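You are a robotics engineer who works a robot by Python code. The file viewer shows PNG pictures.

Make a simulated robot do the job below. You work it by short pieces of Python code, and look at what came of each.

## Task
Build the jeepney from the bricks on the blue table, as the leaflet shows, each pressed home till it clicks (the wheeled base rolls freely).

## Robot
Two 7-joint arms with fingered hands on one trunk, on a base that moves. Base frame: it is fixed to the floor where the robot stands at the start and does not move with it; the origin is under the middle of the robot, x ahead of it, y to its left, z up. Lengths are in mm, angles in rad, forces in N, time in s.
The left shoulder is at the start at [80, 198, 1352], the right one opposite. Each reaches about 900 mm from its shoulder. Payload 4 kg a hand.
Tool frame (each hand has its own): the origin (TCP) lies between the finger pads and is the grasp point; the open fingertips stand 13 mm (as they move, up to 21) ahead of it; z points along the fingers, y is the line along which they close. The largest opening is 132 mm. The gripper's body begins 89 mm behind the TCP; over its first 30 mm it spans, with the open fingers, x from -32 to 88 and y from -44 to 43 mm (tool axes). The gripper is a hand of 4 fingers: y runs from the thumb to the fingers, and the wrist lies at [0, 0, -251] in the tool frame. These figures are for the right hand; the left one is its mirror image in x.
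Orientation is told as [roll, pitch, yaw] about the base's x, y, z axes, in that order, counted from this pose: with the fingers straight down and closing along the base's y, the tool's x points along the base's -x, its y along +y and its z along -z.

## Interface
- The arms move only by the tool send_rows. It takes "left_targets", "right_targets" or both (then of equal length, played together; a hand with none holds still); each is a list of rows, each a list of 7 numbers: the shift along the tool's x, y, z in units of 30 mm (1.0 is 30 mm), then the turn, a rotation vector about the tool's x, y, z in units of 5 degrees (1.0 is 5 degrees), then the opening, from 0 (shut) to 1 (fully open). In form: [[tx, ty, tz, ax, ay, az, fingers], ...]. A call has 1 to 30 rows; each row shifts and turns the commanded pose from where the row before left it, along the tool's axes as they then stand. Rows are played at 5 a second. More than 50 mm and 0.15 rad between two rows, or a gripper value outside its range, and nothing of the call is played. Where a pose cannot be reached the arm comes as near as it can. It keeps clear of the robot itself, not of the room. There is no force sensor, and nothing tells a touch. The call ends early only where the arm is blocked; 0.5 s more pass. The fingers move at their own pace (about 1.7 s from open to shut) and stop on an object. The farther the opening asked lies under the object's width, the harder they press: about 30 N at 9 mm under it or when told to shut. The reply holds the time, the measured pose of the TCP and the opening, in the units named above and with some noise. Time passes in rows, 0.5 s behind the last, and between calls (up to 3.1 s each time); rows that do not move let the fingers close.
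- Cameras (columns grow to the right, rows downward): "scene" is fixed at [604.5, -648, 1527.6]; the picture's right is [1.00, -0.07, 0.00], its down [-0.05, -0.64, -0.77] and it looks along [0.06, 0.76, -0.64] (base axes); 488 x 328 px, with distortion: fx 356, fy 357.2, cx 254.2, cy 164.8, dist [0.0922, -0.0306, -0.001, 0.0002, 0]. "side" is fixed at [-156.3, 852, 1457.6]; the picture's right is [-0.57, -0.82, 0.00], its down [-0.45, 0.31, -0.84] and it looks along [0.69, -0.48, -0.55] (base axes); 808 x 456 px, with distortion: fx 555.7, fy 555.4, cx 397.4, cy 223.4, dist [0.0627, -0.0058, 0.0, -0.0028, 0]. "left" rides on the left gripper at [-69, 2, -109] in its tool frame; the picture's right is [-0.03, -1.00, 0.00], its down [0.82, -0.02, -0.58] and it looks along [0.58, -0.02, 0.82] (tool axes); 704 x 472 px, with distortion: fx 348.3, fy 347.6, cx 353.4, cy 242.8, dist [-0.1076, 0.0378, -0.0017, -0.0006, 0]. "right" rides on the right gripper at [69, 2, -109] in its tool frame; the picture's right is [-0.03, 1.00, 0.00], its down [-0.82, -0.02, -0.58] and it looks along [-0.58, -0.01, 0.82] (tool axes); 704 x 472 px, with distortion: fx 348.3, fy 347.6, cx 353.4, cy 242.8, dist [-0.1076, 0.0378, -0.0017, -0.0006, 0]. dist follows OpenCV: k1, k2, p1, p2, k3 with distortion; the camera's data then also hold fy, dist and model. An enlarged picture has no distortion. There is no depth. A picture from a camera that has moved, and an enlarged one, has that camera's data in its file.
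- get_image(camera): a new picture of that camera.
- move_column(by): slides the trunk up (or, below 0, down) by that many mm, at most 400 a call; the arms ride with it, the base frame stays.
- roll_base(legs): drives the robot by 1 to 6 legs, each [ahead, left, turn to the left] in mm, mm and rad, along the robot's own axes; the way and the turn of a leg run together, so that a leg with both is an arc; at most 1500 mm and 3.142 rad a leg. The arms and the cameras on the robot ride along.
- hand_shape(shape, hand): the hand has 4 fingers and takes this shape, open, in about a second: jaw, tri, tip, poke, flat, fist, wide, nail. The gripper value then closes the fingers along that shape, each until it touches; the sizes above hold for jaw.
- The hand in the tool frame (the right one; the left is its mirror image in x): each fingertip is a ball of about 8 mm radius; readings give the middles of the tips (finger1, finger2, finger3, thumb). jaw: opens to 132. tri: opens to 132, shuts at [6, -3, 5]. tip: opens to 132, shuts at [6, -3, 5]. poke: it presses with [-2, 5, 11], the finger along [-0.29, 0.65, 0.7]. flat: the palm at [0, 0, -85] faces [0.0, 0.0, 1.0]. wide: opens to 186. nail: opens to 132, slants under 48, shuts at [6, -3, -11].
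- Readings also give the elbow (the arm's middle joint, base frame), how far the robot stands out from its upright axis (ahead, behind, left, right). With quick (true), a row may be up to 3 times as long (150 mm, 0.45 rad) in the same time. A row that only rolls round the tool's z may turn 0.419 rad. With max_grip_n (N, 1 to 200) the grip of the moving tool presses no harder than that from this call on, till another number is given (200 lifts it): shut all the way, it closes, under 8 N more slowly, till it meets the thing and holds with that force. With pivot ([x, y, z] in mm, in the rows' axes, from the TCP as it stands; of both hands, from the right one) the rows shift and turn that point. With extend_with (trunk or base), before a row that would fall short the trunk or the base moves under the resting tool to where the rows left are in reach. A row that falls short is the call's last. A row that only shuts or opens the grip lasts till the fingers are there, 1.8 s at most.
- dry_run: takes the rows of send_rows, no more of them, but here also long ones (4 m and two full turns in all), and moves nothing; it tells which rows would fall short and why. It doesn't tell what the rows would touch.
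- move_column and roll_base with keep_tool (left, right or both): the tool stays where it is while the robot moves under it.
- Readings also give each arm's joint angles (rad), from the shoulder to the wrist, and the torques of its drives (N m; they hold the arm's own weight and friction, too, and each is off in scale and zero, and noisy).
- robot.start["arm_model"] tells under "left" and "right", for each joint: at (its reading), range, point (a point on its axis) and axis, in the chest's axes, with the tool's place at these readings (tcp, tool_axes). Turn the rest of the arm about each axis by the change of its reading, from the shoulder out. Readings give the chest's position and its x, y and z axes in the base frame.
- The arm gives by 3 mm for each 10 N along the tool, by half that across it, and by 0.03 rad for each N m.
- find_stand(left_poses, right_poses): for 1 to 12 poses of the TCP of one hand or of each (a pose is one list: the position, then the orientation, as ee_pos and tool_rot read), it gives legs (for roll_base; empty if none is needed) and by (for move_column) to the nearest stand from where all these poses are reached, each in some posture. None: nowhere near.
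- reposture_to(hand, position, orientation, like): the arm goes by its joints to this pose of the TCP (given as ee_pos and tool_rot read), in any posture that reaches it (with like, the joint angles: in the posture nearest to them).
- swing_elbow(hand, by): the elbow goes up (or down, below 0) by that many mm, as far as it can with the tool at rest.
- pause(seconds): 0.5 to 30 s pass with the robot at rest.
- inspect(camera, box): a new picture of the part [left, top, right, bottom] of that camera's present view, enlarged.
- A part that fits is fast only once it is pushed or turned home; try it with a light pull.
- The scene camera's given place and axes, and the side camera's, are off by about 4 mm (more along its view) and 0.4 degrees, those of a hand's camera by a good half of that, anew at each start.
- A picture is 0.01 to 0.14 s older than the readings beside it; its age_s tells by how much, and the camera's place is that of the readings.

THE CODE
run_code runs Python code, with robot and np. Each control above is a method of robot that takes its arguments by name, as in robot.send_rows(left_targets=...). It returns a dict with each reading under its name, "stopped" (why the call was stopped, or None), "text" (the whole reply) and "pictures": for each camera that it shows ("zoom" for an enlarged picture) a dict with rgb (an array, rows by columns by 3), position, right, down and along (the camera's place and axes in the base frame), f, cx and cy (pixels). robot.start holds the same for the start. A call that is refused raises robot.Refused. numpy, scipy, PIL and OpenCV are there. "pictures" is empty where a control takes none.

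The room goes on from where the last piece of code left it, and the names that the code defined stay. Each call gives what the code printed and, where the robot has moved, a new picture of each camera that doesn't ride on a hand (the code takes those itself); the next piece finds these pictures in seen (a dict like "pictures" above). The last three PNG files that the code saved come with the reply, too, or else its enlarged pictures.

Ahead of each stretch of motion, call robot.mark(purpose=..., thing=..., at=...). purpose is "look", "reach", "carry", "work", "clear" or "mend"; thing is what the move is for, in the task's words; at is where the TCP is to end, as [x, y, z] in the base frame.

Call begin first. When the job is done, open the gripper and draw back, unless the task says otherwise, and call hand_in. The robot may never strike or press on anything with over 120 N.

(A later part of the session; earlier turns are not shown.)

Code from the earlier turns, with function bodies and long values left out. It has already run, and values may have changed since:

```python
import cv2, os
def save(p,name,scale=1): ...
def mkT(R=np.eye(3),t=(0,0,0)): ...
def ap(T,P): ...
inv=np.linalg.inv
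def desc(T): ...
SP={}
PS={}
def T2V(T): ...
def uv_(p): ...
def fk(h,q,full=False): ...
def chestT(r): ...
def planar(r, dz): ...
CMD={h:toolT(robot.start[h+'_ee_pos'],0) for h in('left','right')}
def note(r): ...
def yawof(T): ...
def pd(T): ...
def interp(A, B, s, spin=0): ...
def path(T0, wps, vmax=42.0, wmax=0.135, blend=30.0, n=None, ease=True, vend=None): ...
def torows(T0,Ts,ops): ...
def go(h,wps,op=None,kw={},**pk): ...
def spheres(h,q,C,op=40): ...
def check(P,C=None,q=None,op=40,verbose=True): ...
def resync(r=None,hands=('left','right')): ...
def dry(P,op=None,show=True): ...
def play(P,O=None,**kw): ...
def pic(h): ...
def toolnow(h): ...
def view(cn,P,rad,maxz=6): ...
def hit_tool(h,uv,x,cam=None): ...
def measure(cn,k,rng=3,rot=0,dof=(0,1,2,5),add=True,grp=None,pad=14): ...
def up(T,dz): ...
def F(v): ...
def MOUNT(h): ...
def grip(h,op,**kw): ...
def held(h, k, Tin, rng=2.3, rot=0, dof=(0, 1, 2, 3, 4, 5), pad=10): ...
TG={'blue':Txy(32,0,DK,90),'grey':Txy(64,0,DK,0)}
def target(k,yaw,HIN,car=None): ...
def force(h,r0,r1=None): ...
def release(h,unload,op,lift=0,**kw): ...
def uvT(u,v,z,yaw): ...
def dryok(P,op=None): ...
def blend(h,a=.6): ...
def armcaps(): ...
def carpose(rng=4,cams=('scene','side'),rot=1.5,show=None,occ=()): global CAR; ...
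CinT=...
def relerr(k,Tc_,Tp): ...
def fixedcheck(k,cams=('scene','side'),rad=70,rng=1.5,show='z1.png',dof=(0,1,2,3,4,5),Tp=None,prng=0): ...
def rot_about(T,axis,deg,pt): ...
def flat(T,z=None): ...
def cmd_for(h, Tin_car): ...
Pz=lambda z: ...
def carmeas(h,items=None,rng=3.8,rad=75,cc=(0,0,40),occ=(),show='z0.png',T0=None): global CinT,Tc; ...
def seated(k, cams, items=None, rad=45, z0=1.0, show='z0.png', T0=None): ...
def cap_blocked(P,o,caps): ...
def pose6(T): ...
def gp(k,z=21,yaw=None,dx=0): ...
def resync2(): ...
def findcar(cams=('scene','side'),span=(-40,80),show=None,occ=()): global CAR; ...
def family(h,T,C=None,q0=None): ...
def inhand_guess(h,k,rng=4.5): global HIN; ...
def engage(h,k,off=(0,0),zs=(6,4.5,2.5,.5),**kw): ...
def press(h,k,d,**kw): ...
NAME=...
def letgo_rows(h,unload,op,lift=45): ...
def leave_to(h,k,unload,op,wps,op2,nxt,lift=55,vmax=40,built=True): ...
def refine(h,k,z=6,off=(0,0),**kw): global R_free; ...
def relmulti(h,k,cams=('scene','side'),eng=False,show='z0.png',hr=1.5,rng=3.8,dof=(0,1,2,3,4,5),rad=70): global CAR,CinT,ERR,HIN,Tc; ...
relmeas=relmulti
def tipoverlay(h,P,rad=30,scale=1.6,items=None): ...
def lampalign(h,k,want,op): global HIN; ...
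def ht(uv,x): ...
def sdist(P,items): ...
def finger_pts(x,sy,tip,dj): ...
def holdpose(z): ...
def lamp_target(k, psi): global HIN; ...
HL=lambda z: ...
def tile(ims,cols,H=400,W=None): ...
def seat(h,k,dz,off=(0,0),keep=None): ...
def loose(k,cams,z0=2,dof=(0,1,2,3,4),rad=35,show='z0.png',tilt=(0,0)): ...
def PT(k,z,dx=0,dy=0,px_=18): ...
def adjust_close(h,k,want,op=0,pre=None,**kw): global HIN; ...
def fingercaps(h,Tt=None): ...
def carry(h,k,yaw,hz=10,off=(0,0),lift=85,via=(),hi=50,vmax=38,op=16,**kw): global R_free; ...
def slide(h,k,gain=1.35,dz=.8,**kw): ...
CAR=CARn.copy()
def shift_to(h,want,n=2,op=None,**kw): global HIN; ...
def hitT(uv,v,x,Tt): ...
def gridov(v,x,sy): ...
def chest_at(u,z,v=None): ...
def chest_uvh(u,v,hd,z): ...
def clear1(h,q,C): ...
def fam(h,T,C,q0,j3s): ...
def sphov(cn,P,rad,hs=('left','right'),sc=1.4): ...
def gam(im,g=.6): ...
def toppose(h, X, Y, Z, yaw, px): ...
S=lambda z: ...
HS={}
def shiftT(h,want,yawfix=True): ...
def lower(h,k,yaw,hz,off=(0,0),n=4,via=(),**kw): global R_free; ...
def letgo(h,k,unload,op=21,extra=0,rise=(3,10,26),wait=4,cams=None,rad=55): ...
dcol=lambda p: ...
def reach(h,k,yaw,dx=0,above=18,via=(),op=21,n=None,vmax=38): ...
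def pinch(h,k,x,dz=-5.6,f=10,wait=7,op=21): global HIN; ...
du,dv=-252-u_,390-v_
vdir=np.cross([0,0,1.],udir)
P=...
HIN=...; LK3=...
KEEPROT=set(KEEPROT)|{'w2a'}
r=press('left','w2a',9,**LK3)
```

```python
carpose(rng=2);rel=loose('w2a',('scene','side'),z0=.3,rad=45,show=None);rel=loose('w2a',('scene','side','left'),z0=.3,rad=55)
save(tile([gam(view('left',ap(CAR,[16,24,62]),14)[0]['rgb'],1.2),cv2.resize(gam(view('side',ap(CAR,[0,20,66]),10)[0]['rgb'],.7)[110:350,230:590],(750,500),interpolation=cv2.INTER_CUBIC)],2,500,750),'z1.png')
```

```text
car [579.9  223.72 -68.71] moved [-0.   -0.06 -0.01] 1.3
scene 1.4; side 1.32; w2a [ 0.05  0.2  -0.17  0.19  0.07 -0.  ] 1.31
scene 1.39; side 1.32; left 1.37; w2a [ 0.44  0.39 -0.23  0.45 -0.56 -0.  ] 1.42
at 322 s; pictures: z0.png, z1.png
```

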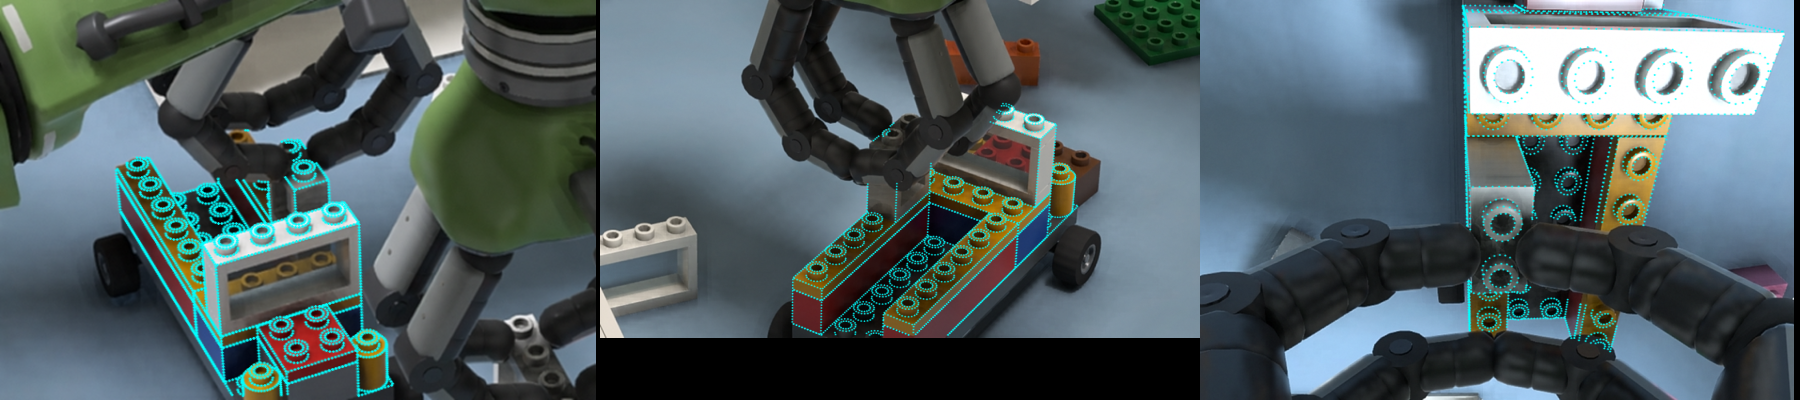

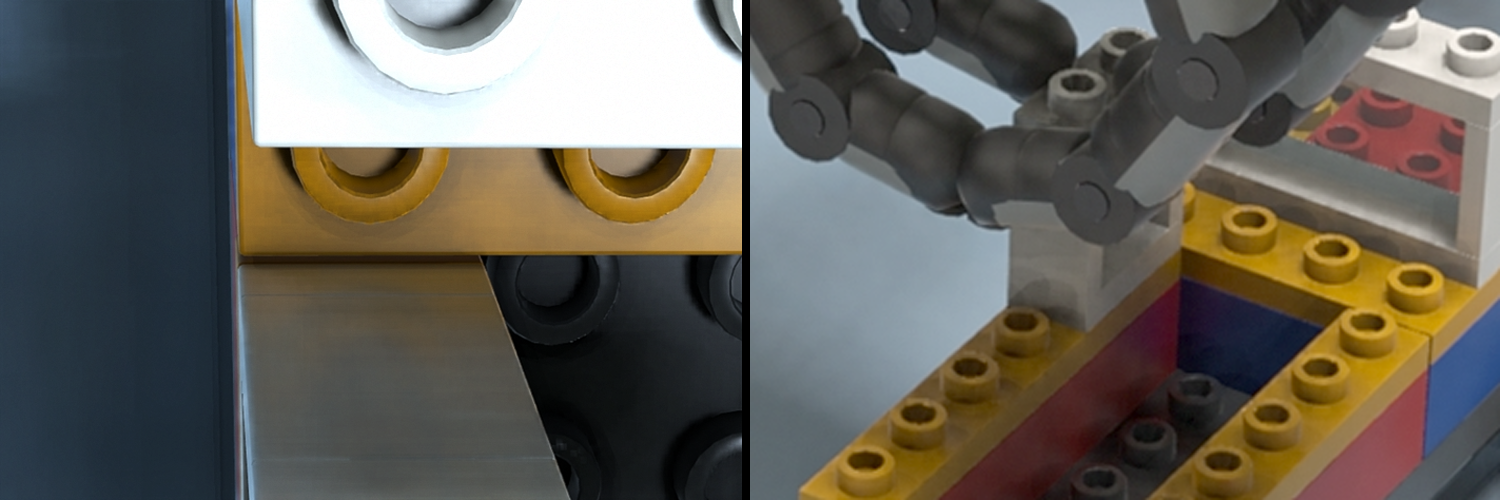

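```python
rel=letgo('left','w2a',6.3,cams=('scene','side'),rad=45)
HS['right'],im=held('right','w4c',HS['right']);HIN=HS['right'].copy()
PK=uvT(150,705,905,-95)
G=mkT(t=-2.2*CAR[:3,0])@target('w4c',110,HIN)
PL_=path(CMD['left'],[up(CMD['left'],30),PK],n=9,blend=35)
PR=[CMD['right']]*1+path(CMD['right'],[mkT(t=-vdir*120)@up(G,62),mkT(t=-4*CAR[:3,0])@up(G,60),up(G,11)],n=13)
P={'left':PL_+[PL_[-1]]*5,'right':PR};q=check(P,op=21)
print([(round(ap(inv(CAR),ap(T,HIN[:3,3]))[0]),round(ap(inv(CAR),ap(T,HIN[:3,3]))[1]),round(ap(inv(CAR),ap(T,HIN[:3,3]))[2])) for T in PR])
```

```text
left at [596.3  251.2  868.4   -4.24   3.04 -69.16] err [ 2.54 -0.23 -0.27  0.12  0.05  0.25] w 20.6 t 325.3
[[-18.4, 18.6, -10.4], [17.9, 19.4, -11.6], [18.3, -17.8, -10.7], [-18.3, -18.1, -10.1]]
[[  1.19   0.     0.  ]
 [  1.18  -1.     0.  ]
 [  0.73 -16.     0.  ]]
car [579.73 224.15 -68.7 ] moved [-0.46 -0.    0.01] 1.35
scene 1.39; side 1.36; w2a [-0.05  0.04 -0.12  0.02 -0.04 -0.  ] 1.2
w4c in hand [-1.68 -1.82 34.28] [ 0.63 -1.37 -0.39] 1.45
{'leaf': 63.62, 'wall': 257.58, 'arms': 60.94, 'ik': 0.01, 'j7': 0.98} {'left': array([ 0.35, -0.54,  1.14,  1.06,  0.69, -2.04, -0.06]), 'right': array([-0.73,  0.43,  0.24,  0.81,  2.55,  1.83,  0.1 ])}
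[(188, 45, 86), (176, 42, 90), (152, 36, 96), (129, 31, 103), (105, 25, 110), (81, 20, 116), (56, 18, 119), (31, 19, 119), (6, 20, 119), (-20, 22, 118), (-45, 23, 115), (-52, 24, 93), (-51, 24, 76), (-50, 24, 69)]
at 325 s; pictures: scene, side, z0.png
```

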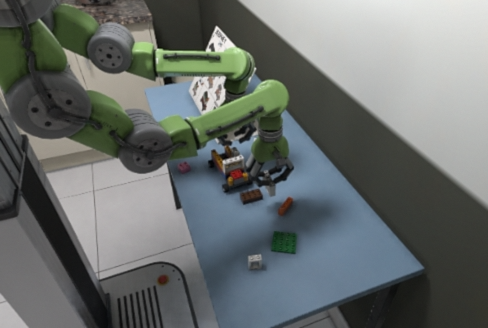

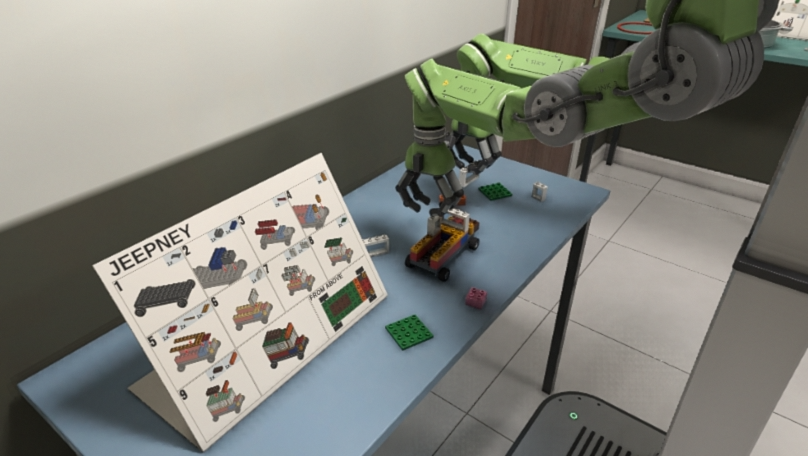

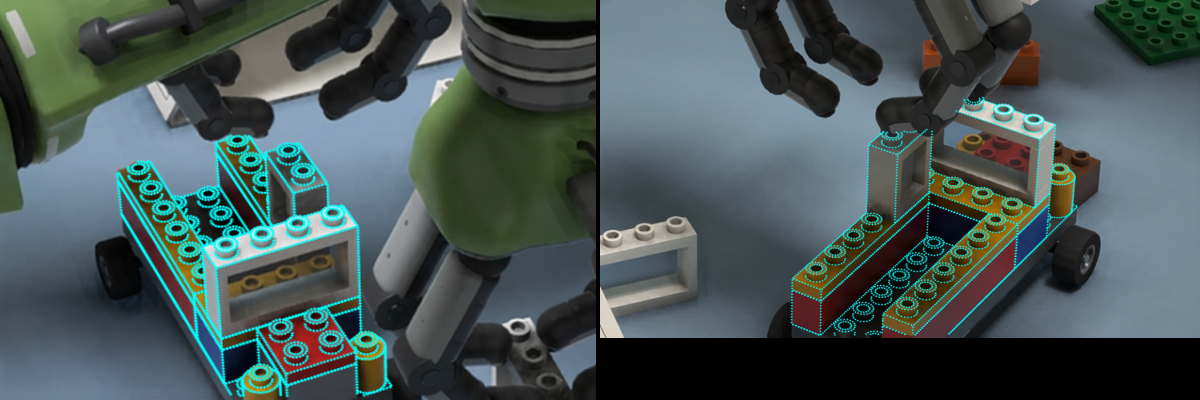

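```python
G0=target('w4c',110,HIN);cx=CAR[:3,0];cy=CAR[:3,1]
PR=[CMD['right']]*1+path(CMD['right'],[mkT(t=cx*125)@up(G0,64),mkT(t=-16*cx)@up(G0,62),mkT(t=-9*cx)@up(G0,30),mkT(t=-3.2*cx)@up(G0,12)],n=15,blend=18)
P={'left':PL_+[PL_[-1]]*7,'right':PR};q=check(P,op=21)
print([tuple(ap(inv(CAR),ap(T,HIN[:3,3])).round().astype(int).tolist()) for T in PR])
if dry(P):
    robot.mark(purpose='carry',thing=NAME['w4c'],at=F(G0[:3,3]))
    R_free=play(P);relmeas('right','w4c',hr=2.3,**LK3)
```

```text
{'leaf': 63.62, 'wall': 257.58, 'arms': 56.67, 'ik': 0.01, 'j7': 0.98} {'left': array([ 0.35, -0.54,  1.14,  1.06,  0.69, -2.04, -0.06]), 'right': array([-0.73,  0.43,  0.24,  0.81,  2.55,  1.83,  0.1 ])}
[(188, 45, 86), (177, 43, 90), (156, 39, 96), (135, 35, 103), (114, 31, 110), (93, 27, 117), (71, 24, 121), (48, 24, 121), (26, 24, 121), (3, 24, 121), (-19, 24, 120), (-42, 24, 120), (-61, 24, 112), (-57, 24, 90), (-53, 24, 76), (-51, 24, 70)]
DRY: every row is in reach
left at [482.6  438.4  904.5   -0.06   0.   -94.65] err [ 0.42 -0.35 -0.5  -0.06  0.    0.35] w 20.6 t 329.7
right at [584.6  279.7  853.3    0.8    1.15 110.92] err [ 2.16  0.44  0.51  0.18 -0.23  0.  ] w 10.3 t 329.7
hand only [-2.03 -0.26 12.16 -0.49 -0.46  0.01] 
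all cams  [-2.09 -0.15 11.88 -0.3  -0.55 -0.02] 1.38 car scores 1.49 1.25 1.33 HIN [-0.98 -1.63 34.11] car [579.75 224.22 -68.69]
at 330 s; pictures: scene, side, z0.png
```

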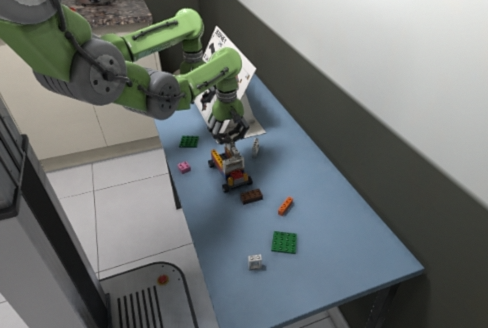

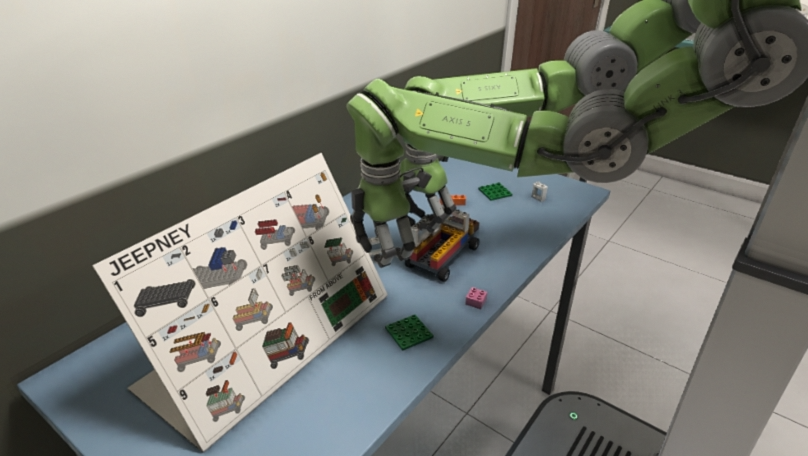

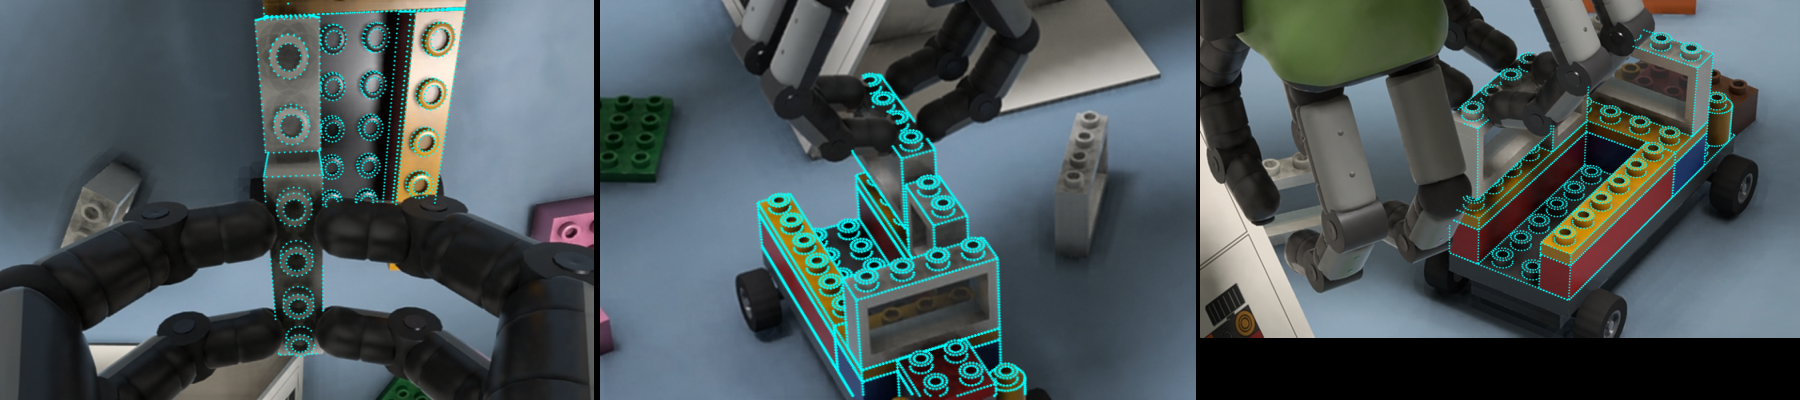

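```python
refine('right','w4c',6.0,off=(-.7,0),**LK3)
```

```text
right at [584.7  277.8  846.2    0.69   0.86 110.87] err [ 1.65  0.16 -0.7   0.36  0.04 -0.07] w 10.3 t 330.5
hand only [-1.25 -1.69  6.19 -2.28  0.23  0.17] 
all cams  [-1.18 -0.26  6.06 -0.23  0.1  -0.02] 1.3 car scores 1.44 1.25 1.35 HIN [-1.22 -1.57 34.2 ] car [579.76 224.21 -68.7 ]
at 331 s; pictures: scene, side, z0.png
```

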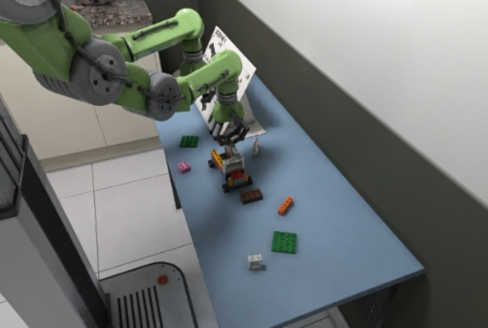

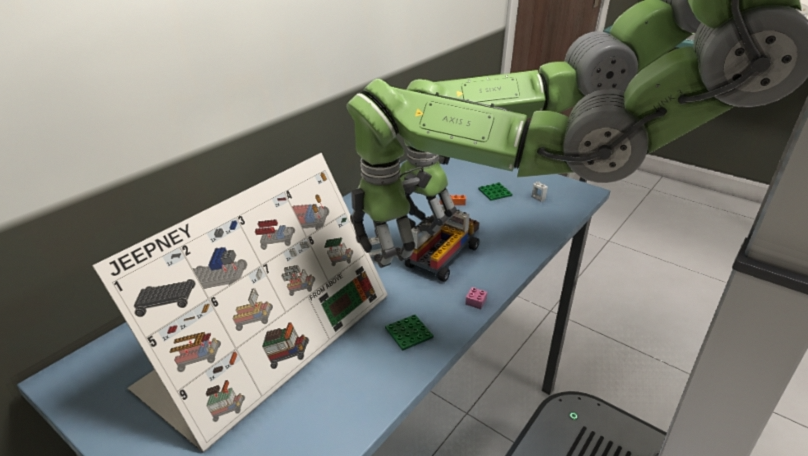

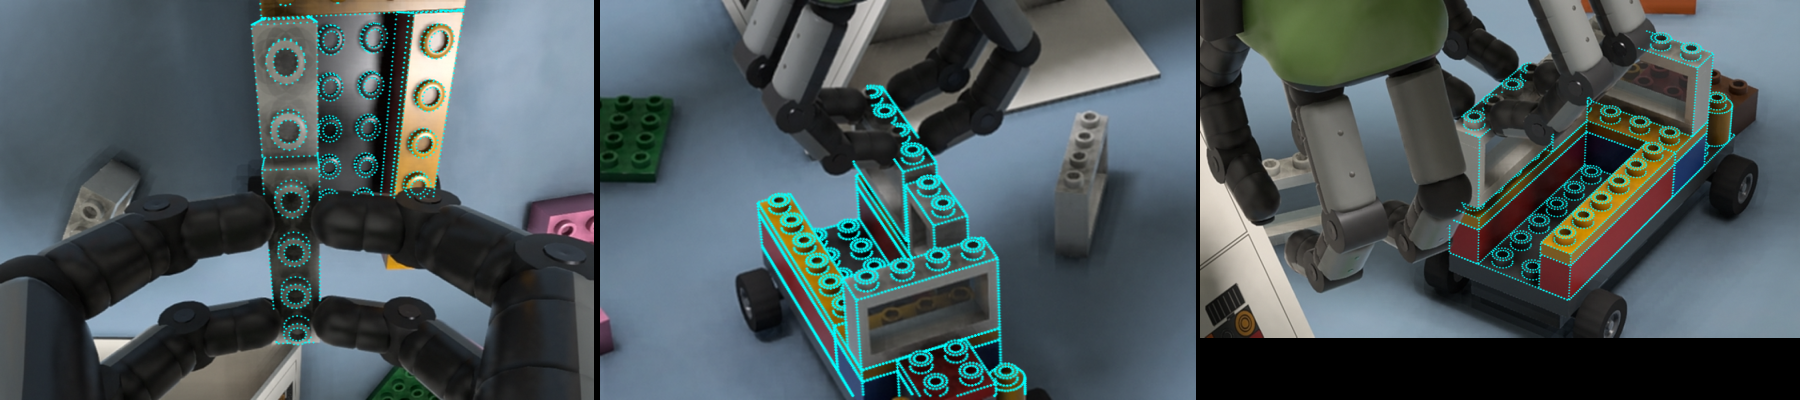

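```python
KEEPROT=set(KEEPROT)|{'w4c'}
r=engage('right','w4c',off=(-.2,0),zs=(5.6,5,3.4,1.6),**LK3)
```

```text
right at [584.4  278.   844.3    0.57   0.74 110.87] err [ 0.73  1.16  1.86  0.24 -0.08 -0.07] w 10.5 t 331.6
hand only [-0.11 -1.38  3.19 -1.73  0.12 -0.19] 
all cams  [-0.18 -1.91  3.17 -2.38  0.17  0.1 ] 1.23 car scores 1.39 1.26 1.35 HIN [-1.03  0.11 33.79] car [579.65 224.27 -68.61]
F [  3.83   6.73 -12.31]
at 332 s; pictures: scene, side, z0.png
```

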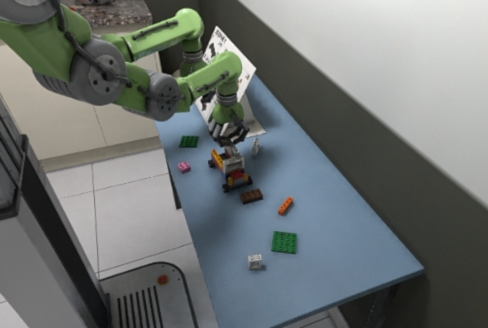

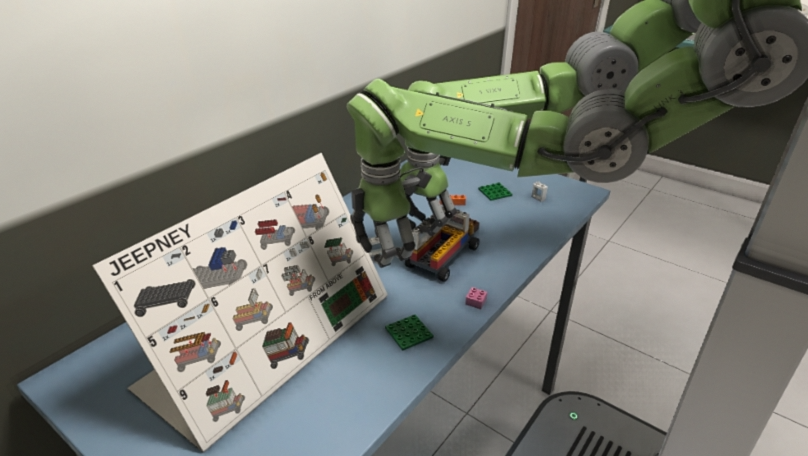

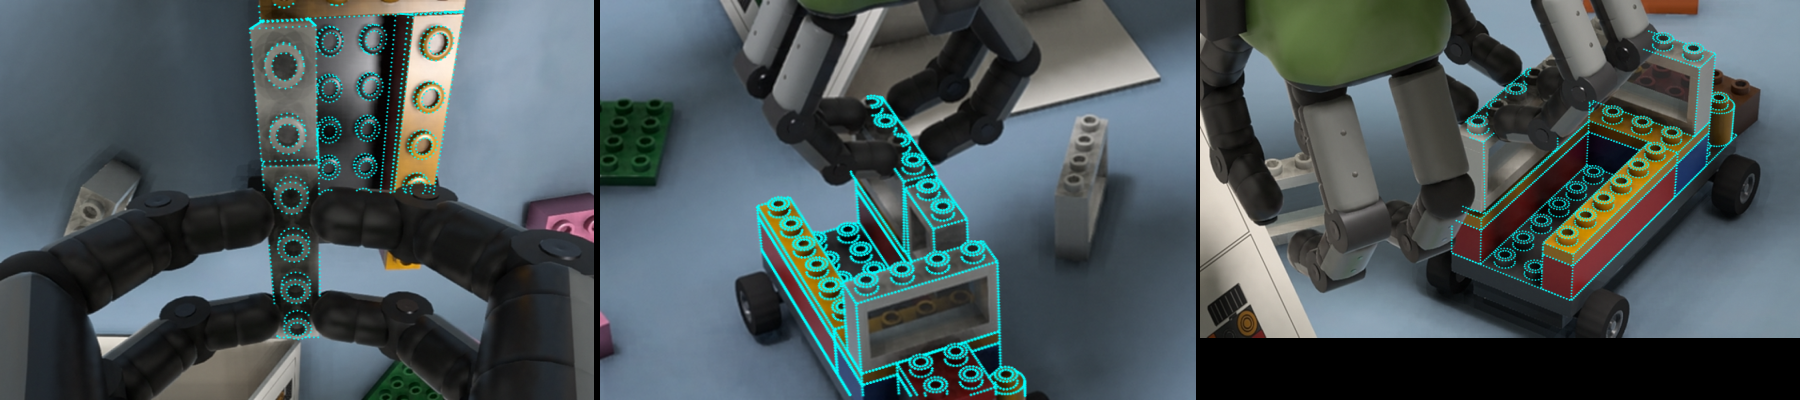

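```python
rel=loose('w4c',('scene','side'),z0=3.2,rad=45,show='z0.png')
save(tile([cv2.resize(gam(view('scene',ap(CAR,[-48,20,66]),10)[0]['rgb'],.7)[80:250,120:375],(750,500),interpolation=cv2.INTER_CUBIC),cv2.resize(gam(view('side',ap(CAR,[-58,20,66]),10)[0]['rgb'],.7)[110:350,230:590],(750,500),interpolation=cv2.INTER_CUBIC)],2,500,750),'z1.png')
```

```text
scene 1.27; side 1.34; w4c [-0.01  0.14  3.28  0.83 -0.01 -0.  ] 1.29
at 332 s; pictures: z0.png, z1.png
```

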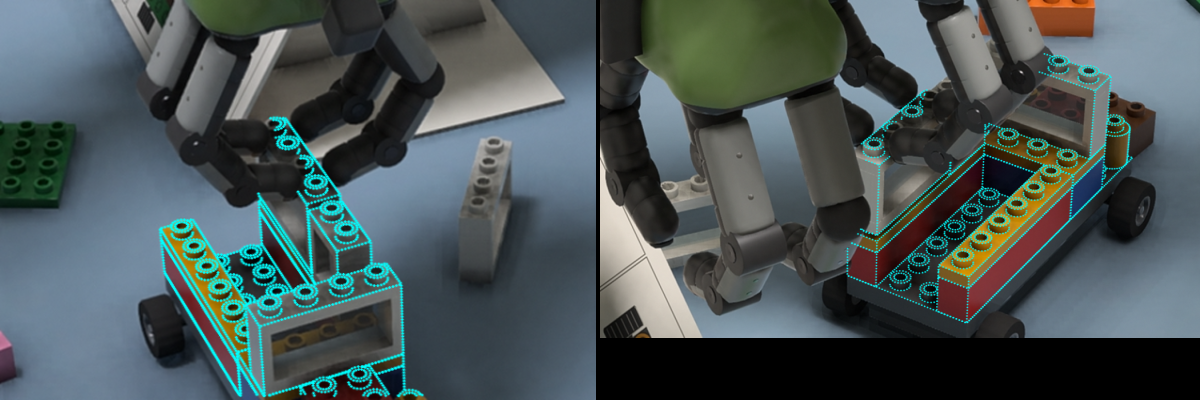

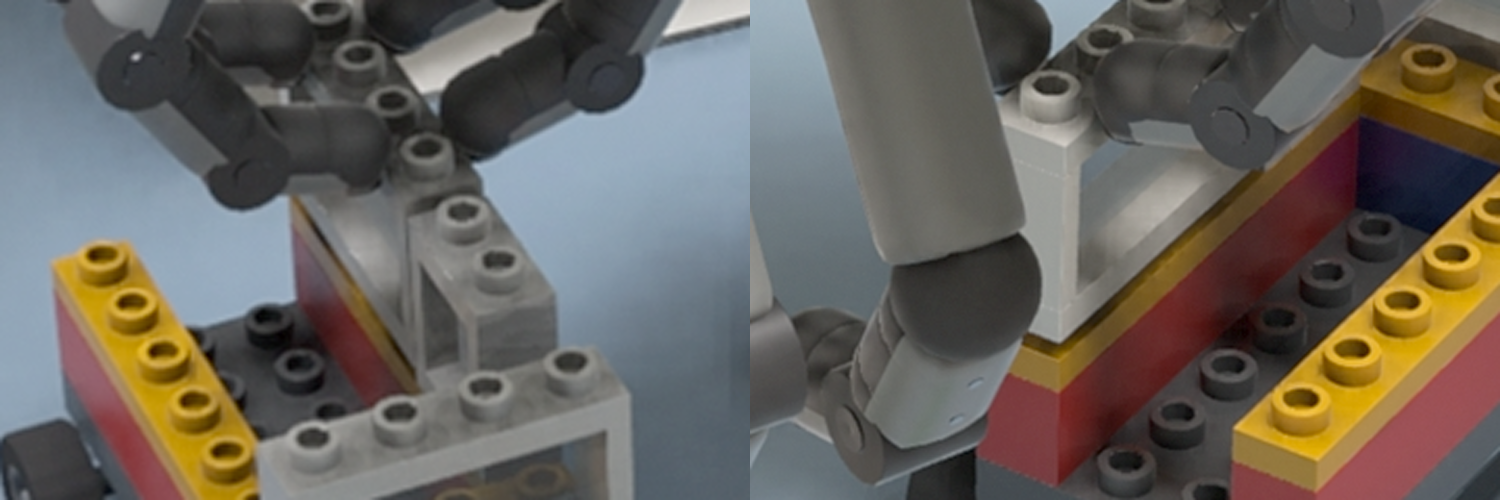

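```python
HIN=CinT@rel
def press2(h,k,d,cams=('scene','side'),rad=50):
    A=CMD[h];n=max(2,int(np.ceil(d/2.6)));r=play({h:[up(A,-z) for z in np.linspace(0,d,n+1)[1:]]})
    print('F',force(h,R_free),r[h+'_fingertips']);carpose(rng=4,occ=[(SP[k],CAR@TG[k])]);return loose(k,cams,z0=.5,rad=rad)
rel=press2('right','w4c',11.5)
```

```text
right at [584.6  281.4  839.7    0.17   0.57 111.04] err [ 0.93  4.56  8.76 -0.16 -0.25  0.11] w 12.0 t 332.8
F [-1.42 -7.21 -9.34] [[17.7, 14.4, -12.4], [-17.7, 13.9, -10.7], [-18.0, -12.1, -12.4], [17.9, -12.7, -11.4]]
car [578.91 226.08 -68.63] moved [-1.96 -0.02 -0.01] 1.3
scene 1.26; side 1.36; w4c [-0.21  0.21  0.07 -0.79  0.12  0.  ] 1.21
at 333 s; pictures: scene, side, z0.png
```

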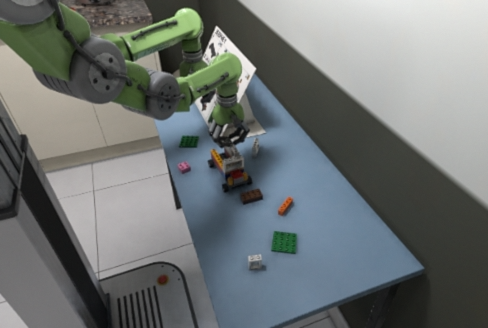

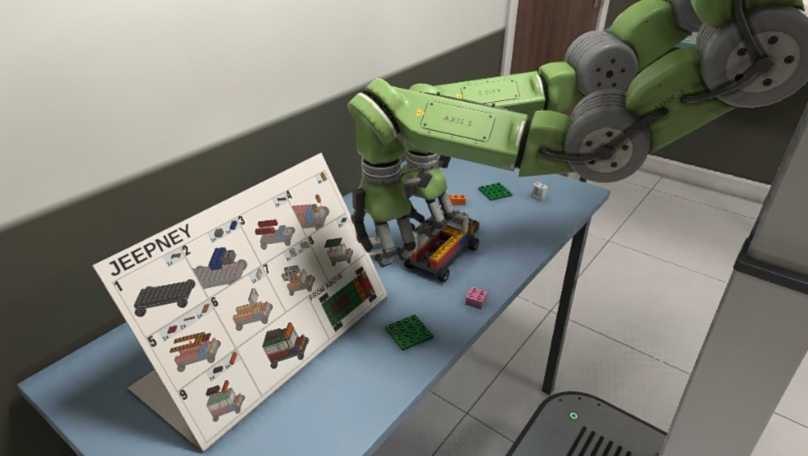

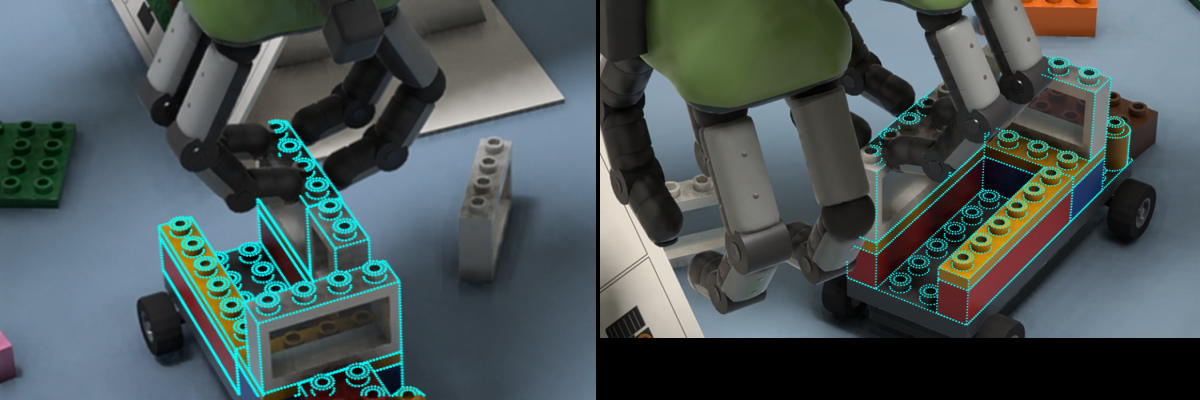

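```python
rel=letgo('right','w4c',10,cams=('scene','side'),rad=50)
rel=loose('w4c',('scene','side','right'),z0=.3,rad=55)
save(tile([gam(view('right',ap(CAR,[-16,24,96]),22)[0]['rgb'],.8),cv2.resize(gam(view('side',ap(CAR,[-48,20,70]),10)[0]['rgb'],.7)[110:350,230:590],(750,500),interpolation=cv2.INTER_CUBIC)],2,500,750),'z1.png')
```

```text
right at [584.6  278.   866.6    0.34   0.69 110.87] err [ 0.93  1.16 -0.34  0.01 -0.14 -0.07] w 20.5 t 336.4
[[18.1, 17.4, -10.9], [-17.9, 17.9, -10.9], [-18.2, -18.0, -10.6], [18.5, -17.9, -11.9]]
[[  1.18   3.     0.  ]
 [  0.8  -13.     0.  ]
 [  0.73  -5.     0.  ]]
car [579.93 223.23 -68.55] moved [ 0.03 -0.09  0.07] 1.29
scene 1.27; side 1.39; w4c [ 0.3   0.05  0.07  0.06 -0.35 -0.  ] 1.05
scene 1.27; side 1.39; right 1.44; w4c [-0.22  0.37  0.    0.38  0.13  0.  ] 1.14
at 336 s; pictures: scene, side, z0.png, z1.png
```

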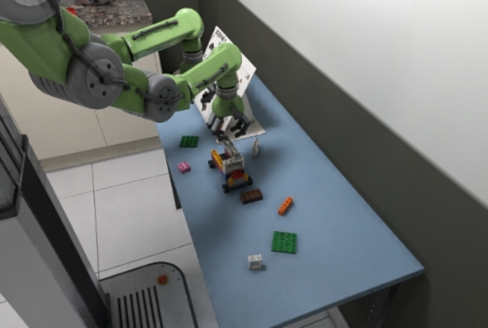

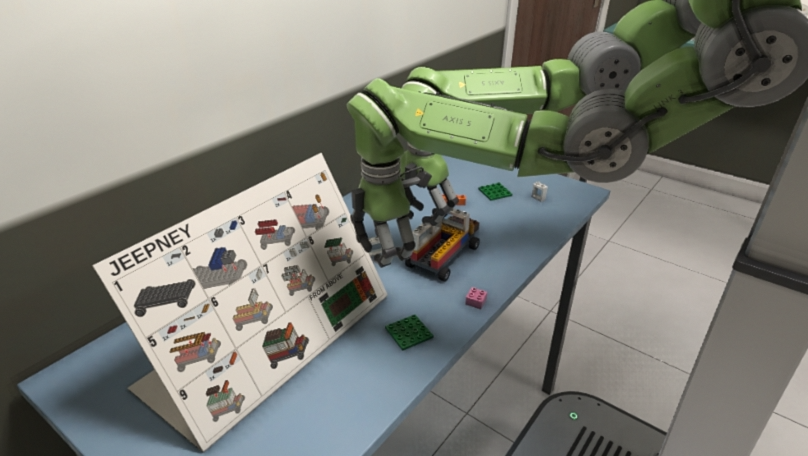

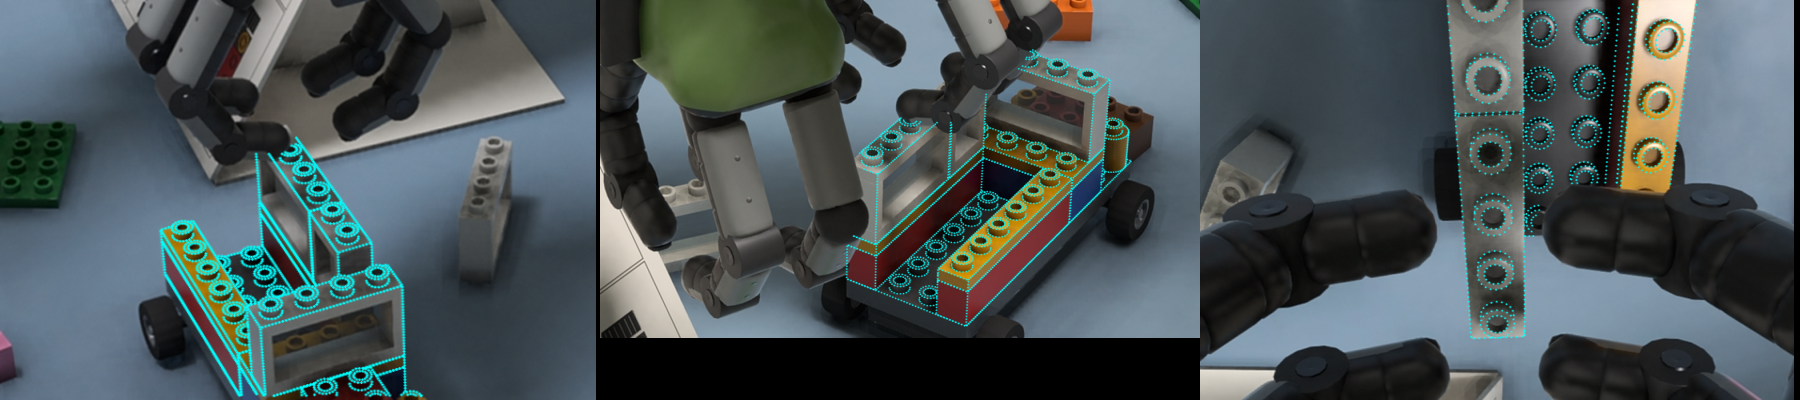

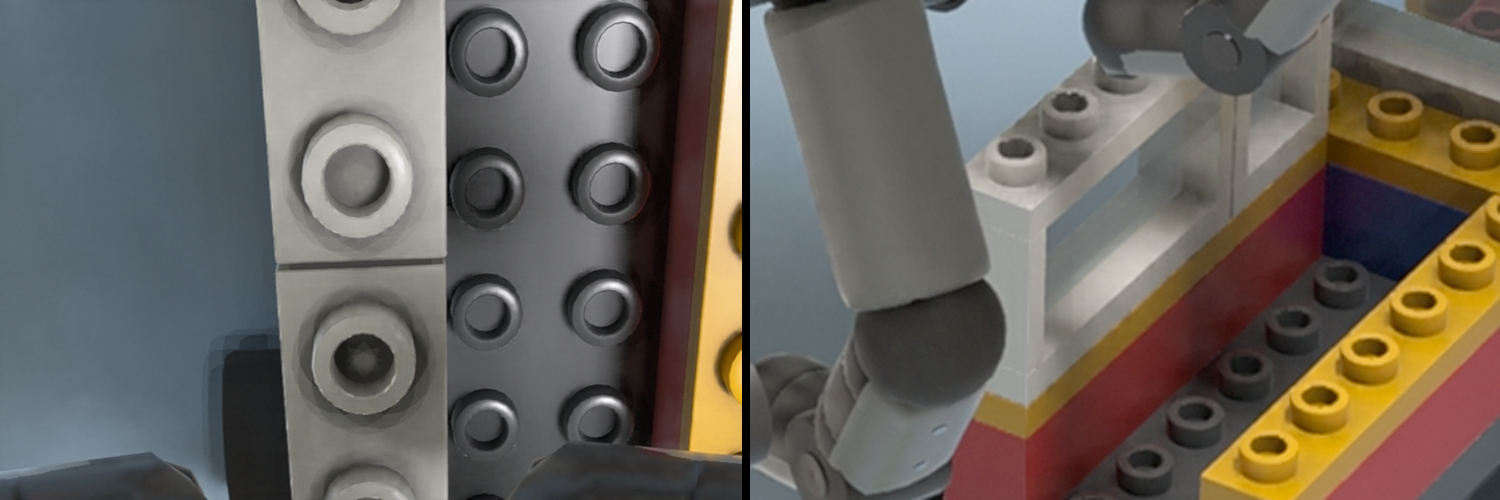

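```python
for a in (desc(PS['w2b'])[5],desc(PS['w2b'])[5]+180):
    G=gp('w2b',32.6,a,-18.8);Pp={'right':path(CMD['right'],[up(CMD['right'],22),mkT(t=vdir*90)@up(G,95),up(G,14)],vmax=42)}
    q=check(Pp,op=21);_,pp,_=fk('right',q['right'],True);print(a,len(Pp['right']),dcol(pp[2]),dcol(pp[3]))
    print([tuple(ap(inv(CAR),T[:3,3]).round().astype(int).tolist()) for T in Pp['right']])
```

```text
{'leaf': 109.17, 'wall': 289.7, 'arms': 70.11, 'ik': 0.01, 'j7': 1.05} {'right': array([ 0.24, -0.18,  0.32,  1.38,  2.56,  1.84,  0.99])}
4.029077840981851 19 166.51237911117943 219.00307387029895
[(-46, 23, 137), (-25, 17, 139), (-3, 12, 138), (19, 7, 137), (40, 2, 137), (62, -3, 136), (84, -8, 135), (106, -13, 134), (127, -18, 133), (149, -23, 132), (171, -28, 131), (192, -34, 130), (214, -39, 130), (236, -44, 129), (263, -49, 122), (296, -53, 99), (325, -54, 72), (345, -56, 55), (354, -56, 47)]
{'leaf': 108.64, 'wall': 289.95, 'arms': 69.79, 'ik': 0.01, 'j7': 2.12} {'right': array([ 0.24, -0.46,  0.65,  1.26,  2.6 ,  1.76, -2.12])}
184.02907784098184 15 130.55830219762987 188.1530465652491
[(-47, 22, 137), (-17, 12, 139), (13, 1, 138), (43, -10, 136), (72, -21, 135), (102, -32, 134), (132, -42, 133), (162, -53, 131), (191, -64, 130), (221, -75, 129), (255, -85, 121), (286, -89, 98), (315, -90, 71), (334, -92, 54), (343, -92, 47)]
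at 336 s; pictures: none, as the robot has not moved
```

```python
a=desc(PS['w2b'])[5];G=gp('w2b',32.6,a,-18.8)
reach('right','w2b',a,dx=-18.8,above=14,via=[up(CMD['right'],22),mkT(t=vdir*90)@up(G,95)],n=17)
```

```text
{'leaf': 108.1, 'wall': 289.56, 'arms': 69.68, 'ik': 0.01, 'j7': 1.05} {'right': array([ 0.24, -0.18,  0.32,  1.38,  2.56,  1.84,  0.99])}
dcol 167 219
DRY: every row is in reach
right at [ 659.4  -126.1   792.6     0.11   -0.17    4.13] err [ 2.57  0.54 -2.7   0.11 -0.17  0.1 ] w 20.5 t 341.1
right w2b [-0.28 -0.52  0.05] [-0.21 -0.51 -0.19  0.04] 1.59
w2b in hand [21.23 -0.4  45.11] [179.95  -0.16 179.92] 1.65
[[18.1, 17.4, -10.9], [-17.9, 17.9, -10.9], [-18.2, -18.0, -10.6], [18.5, -17.9, -11.9]]
at 341 s; pictures: scene, side, z0.png
```

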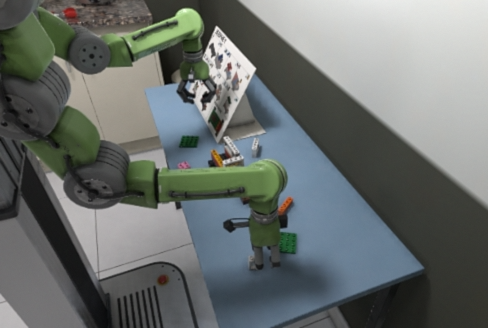

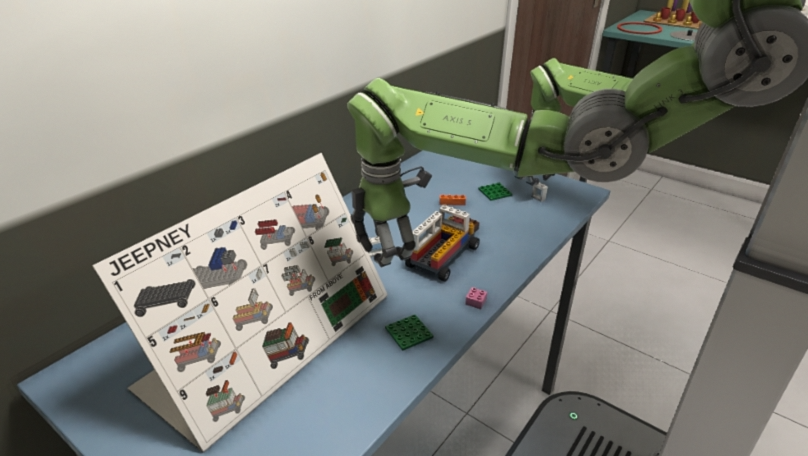

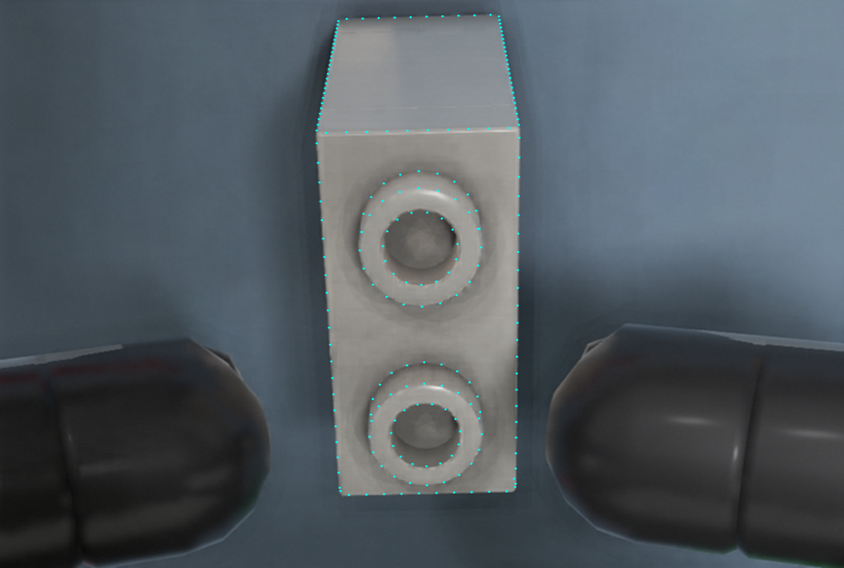

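```python
pinch('right','w2b',18.6,dz=-5.4,f=8,wait=10)
```

```text
right at [ 655.7  -125.5   781.7     0.11   -0.17    4.13] err [ 1.55  0.42 -1.48  0.11 -0.17  0.01] w 4.4 t 344.6
[[17.8, 12.6, -11.7], [-18.3, 5.3, -10.7], [-17.8, -6.5, -10.6], [18.0, -13.5, -10.6]]
w2b in hand [18.05 -1.17 34.14] [-179.38    0.29  179.95] 1.66
at 345 s; pictures: scene, side, z0.png
```

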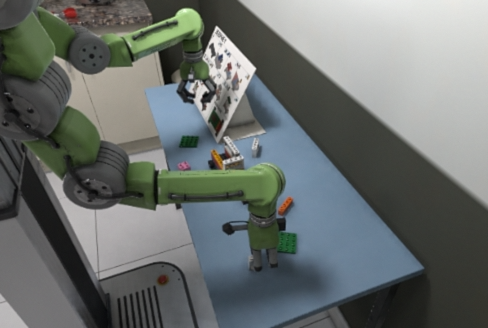

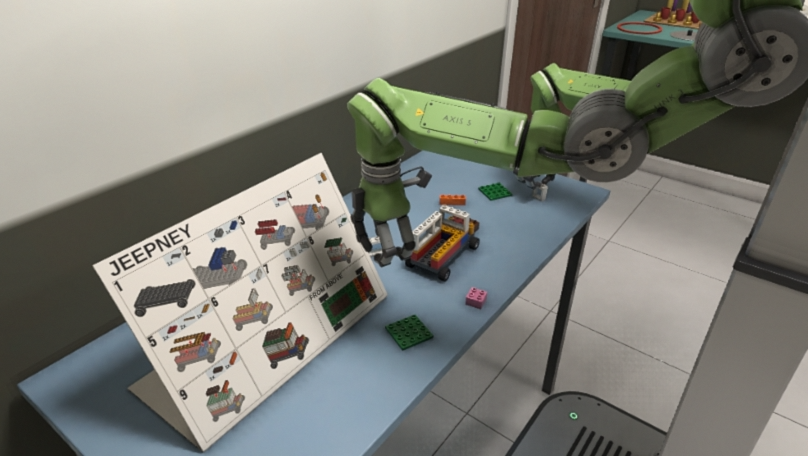

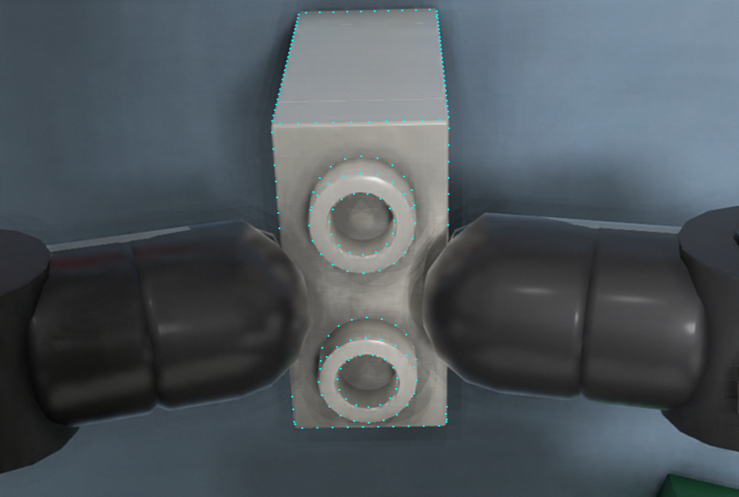

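```python
G0=target('w2b',111,HIN);cx=CAR[:3,0];cy=CAR[:3,1];A=CMD['right']
PR=path(A,[up(A,40),mkT(t=cx*110-cy*20)@up(G0,58),up(G0,56),up(G0,11)],n=20,blend=22)
P={'right':PR};q=check(P,op=21)
print([tuple(ap(inv(CAR),ap(T,HIN[:3,3])).round().astype(int).tolist()) for T in PR],max(np.linalg.norm(T2V(inv(a)@b)[3:]) for a,b in zip([A]+PR[:-1],PR)))
```

```text
{'leaf': 147.27, 'wall': 339.86, 'arms': 84.95, 'ik': 0.01, 'j7': 0.97} {'right': array([-0.74,  0.11,  0.39,  1.11,  2.49,  1.96,  0.03])}
[(348, -76, 20), (335, -76, 44), (320, -75, 50), (304, -74, 55), (288, -73, 60), (272, -71, 65), (256, -69, 71), (240, -67, 76), (224, -64, 81), (207, -62, 86), (190, -59, 92), (173, -56, 97), (156, -52, 102), (138, -49, 107), (118, -45, 113), (81, -39, 115), (41, -31, 114), (3, -25, 107), (0, -24, 81), (0, -24, 69)] 7.471899419630052
at 345 s; pictures: none, as the robot has not moved
```

```python
PR=[up(A,2.5),up(A,9)]+PR[:-2]+[up(G0,30),up(G0,17),up(G0,11)];P={'right':PR}
if dry(P):
    robot.mark(purpose='carry',thing=NAME['w2b'],at=F(G0[:3,3]))
    R_free=play(P);relmeas('right','w2b',hr=2.3,**LK3)
```

```text
DRY: every row is in reach
right at [550.7  229.9  850.7   -0.69   0.17 111.21] err [ 1.18 -0.96 -0.79 -0.07 -0.11 -0.18] w 2.7 t 350.3
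hand only [ 0.94 -1.09  8.53  0.93  0.05  0.06] 
all cams  [ 1.07 -1.08  8.9   1.01  0.09  0.08] 1.46 car scores 1.17 1.1 1.22 HIN [18.19 -1.26 34.95] car [580.05 223.22 -68.54]
at 350 s; pictures: scene, side, z0.png
```

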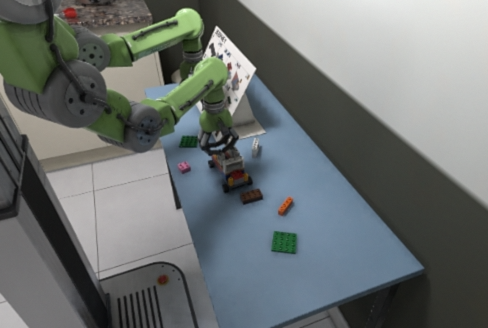

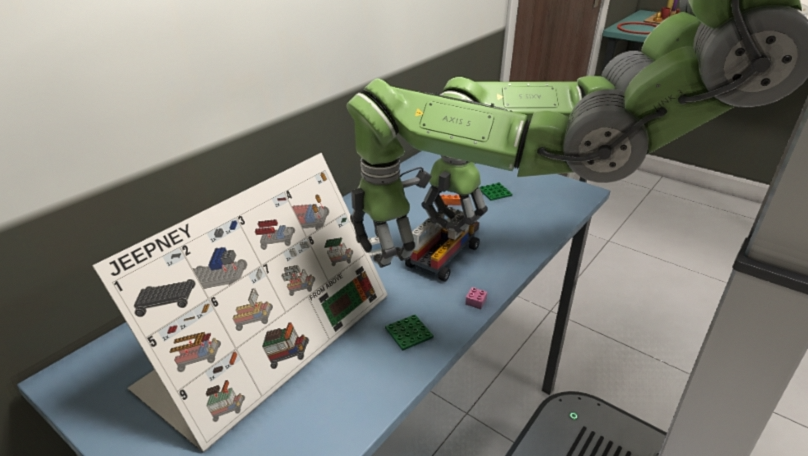

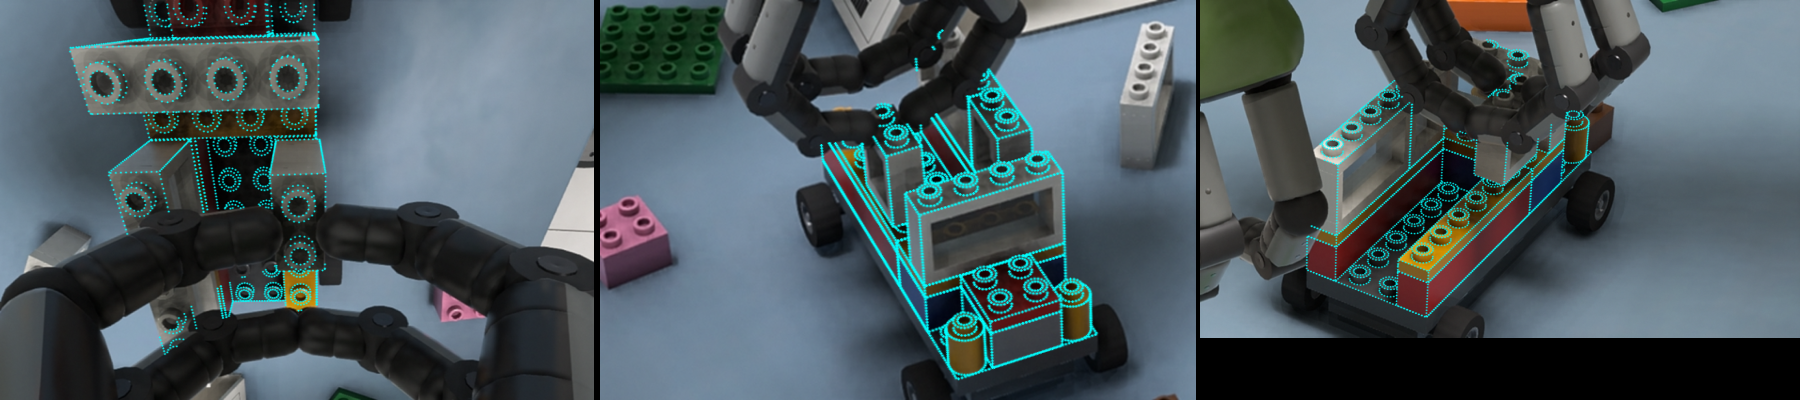

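```python
refine('right','w2b',5.6,off=(ERR[0]*.2,ERR[1]*.2),**LK3)
```

```text
right at [551.6  232.3  848.7    0.46   0.29 111.21] err [ 1.01  0.04  0.51  0.06 -0.1  -0.11] w 2.7 t 351.0
hand only [-0.57  0.24  5.02 -0.22 -0.04  0.08] 
all cams  [-0.45  0.28  5.49 -0.16  0.08  0.02] 1.47 car scores 1.18 1.12 1.23 HIN [18.22 -1.27 34.84] car [579.98 223.21 -68.6 ]
at 351 s; pictures: scene, side, z0.png
```

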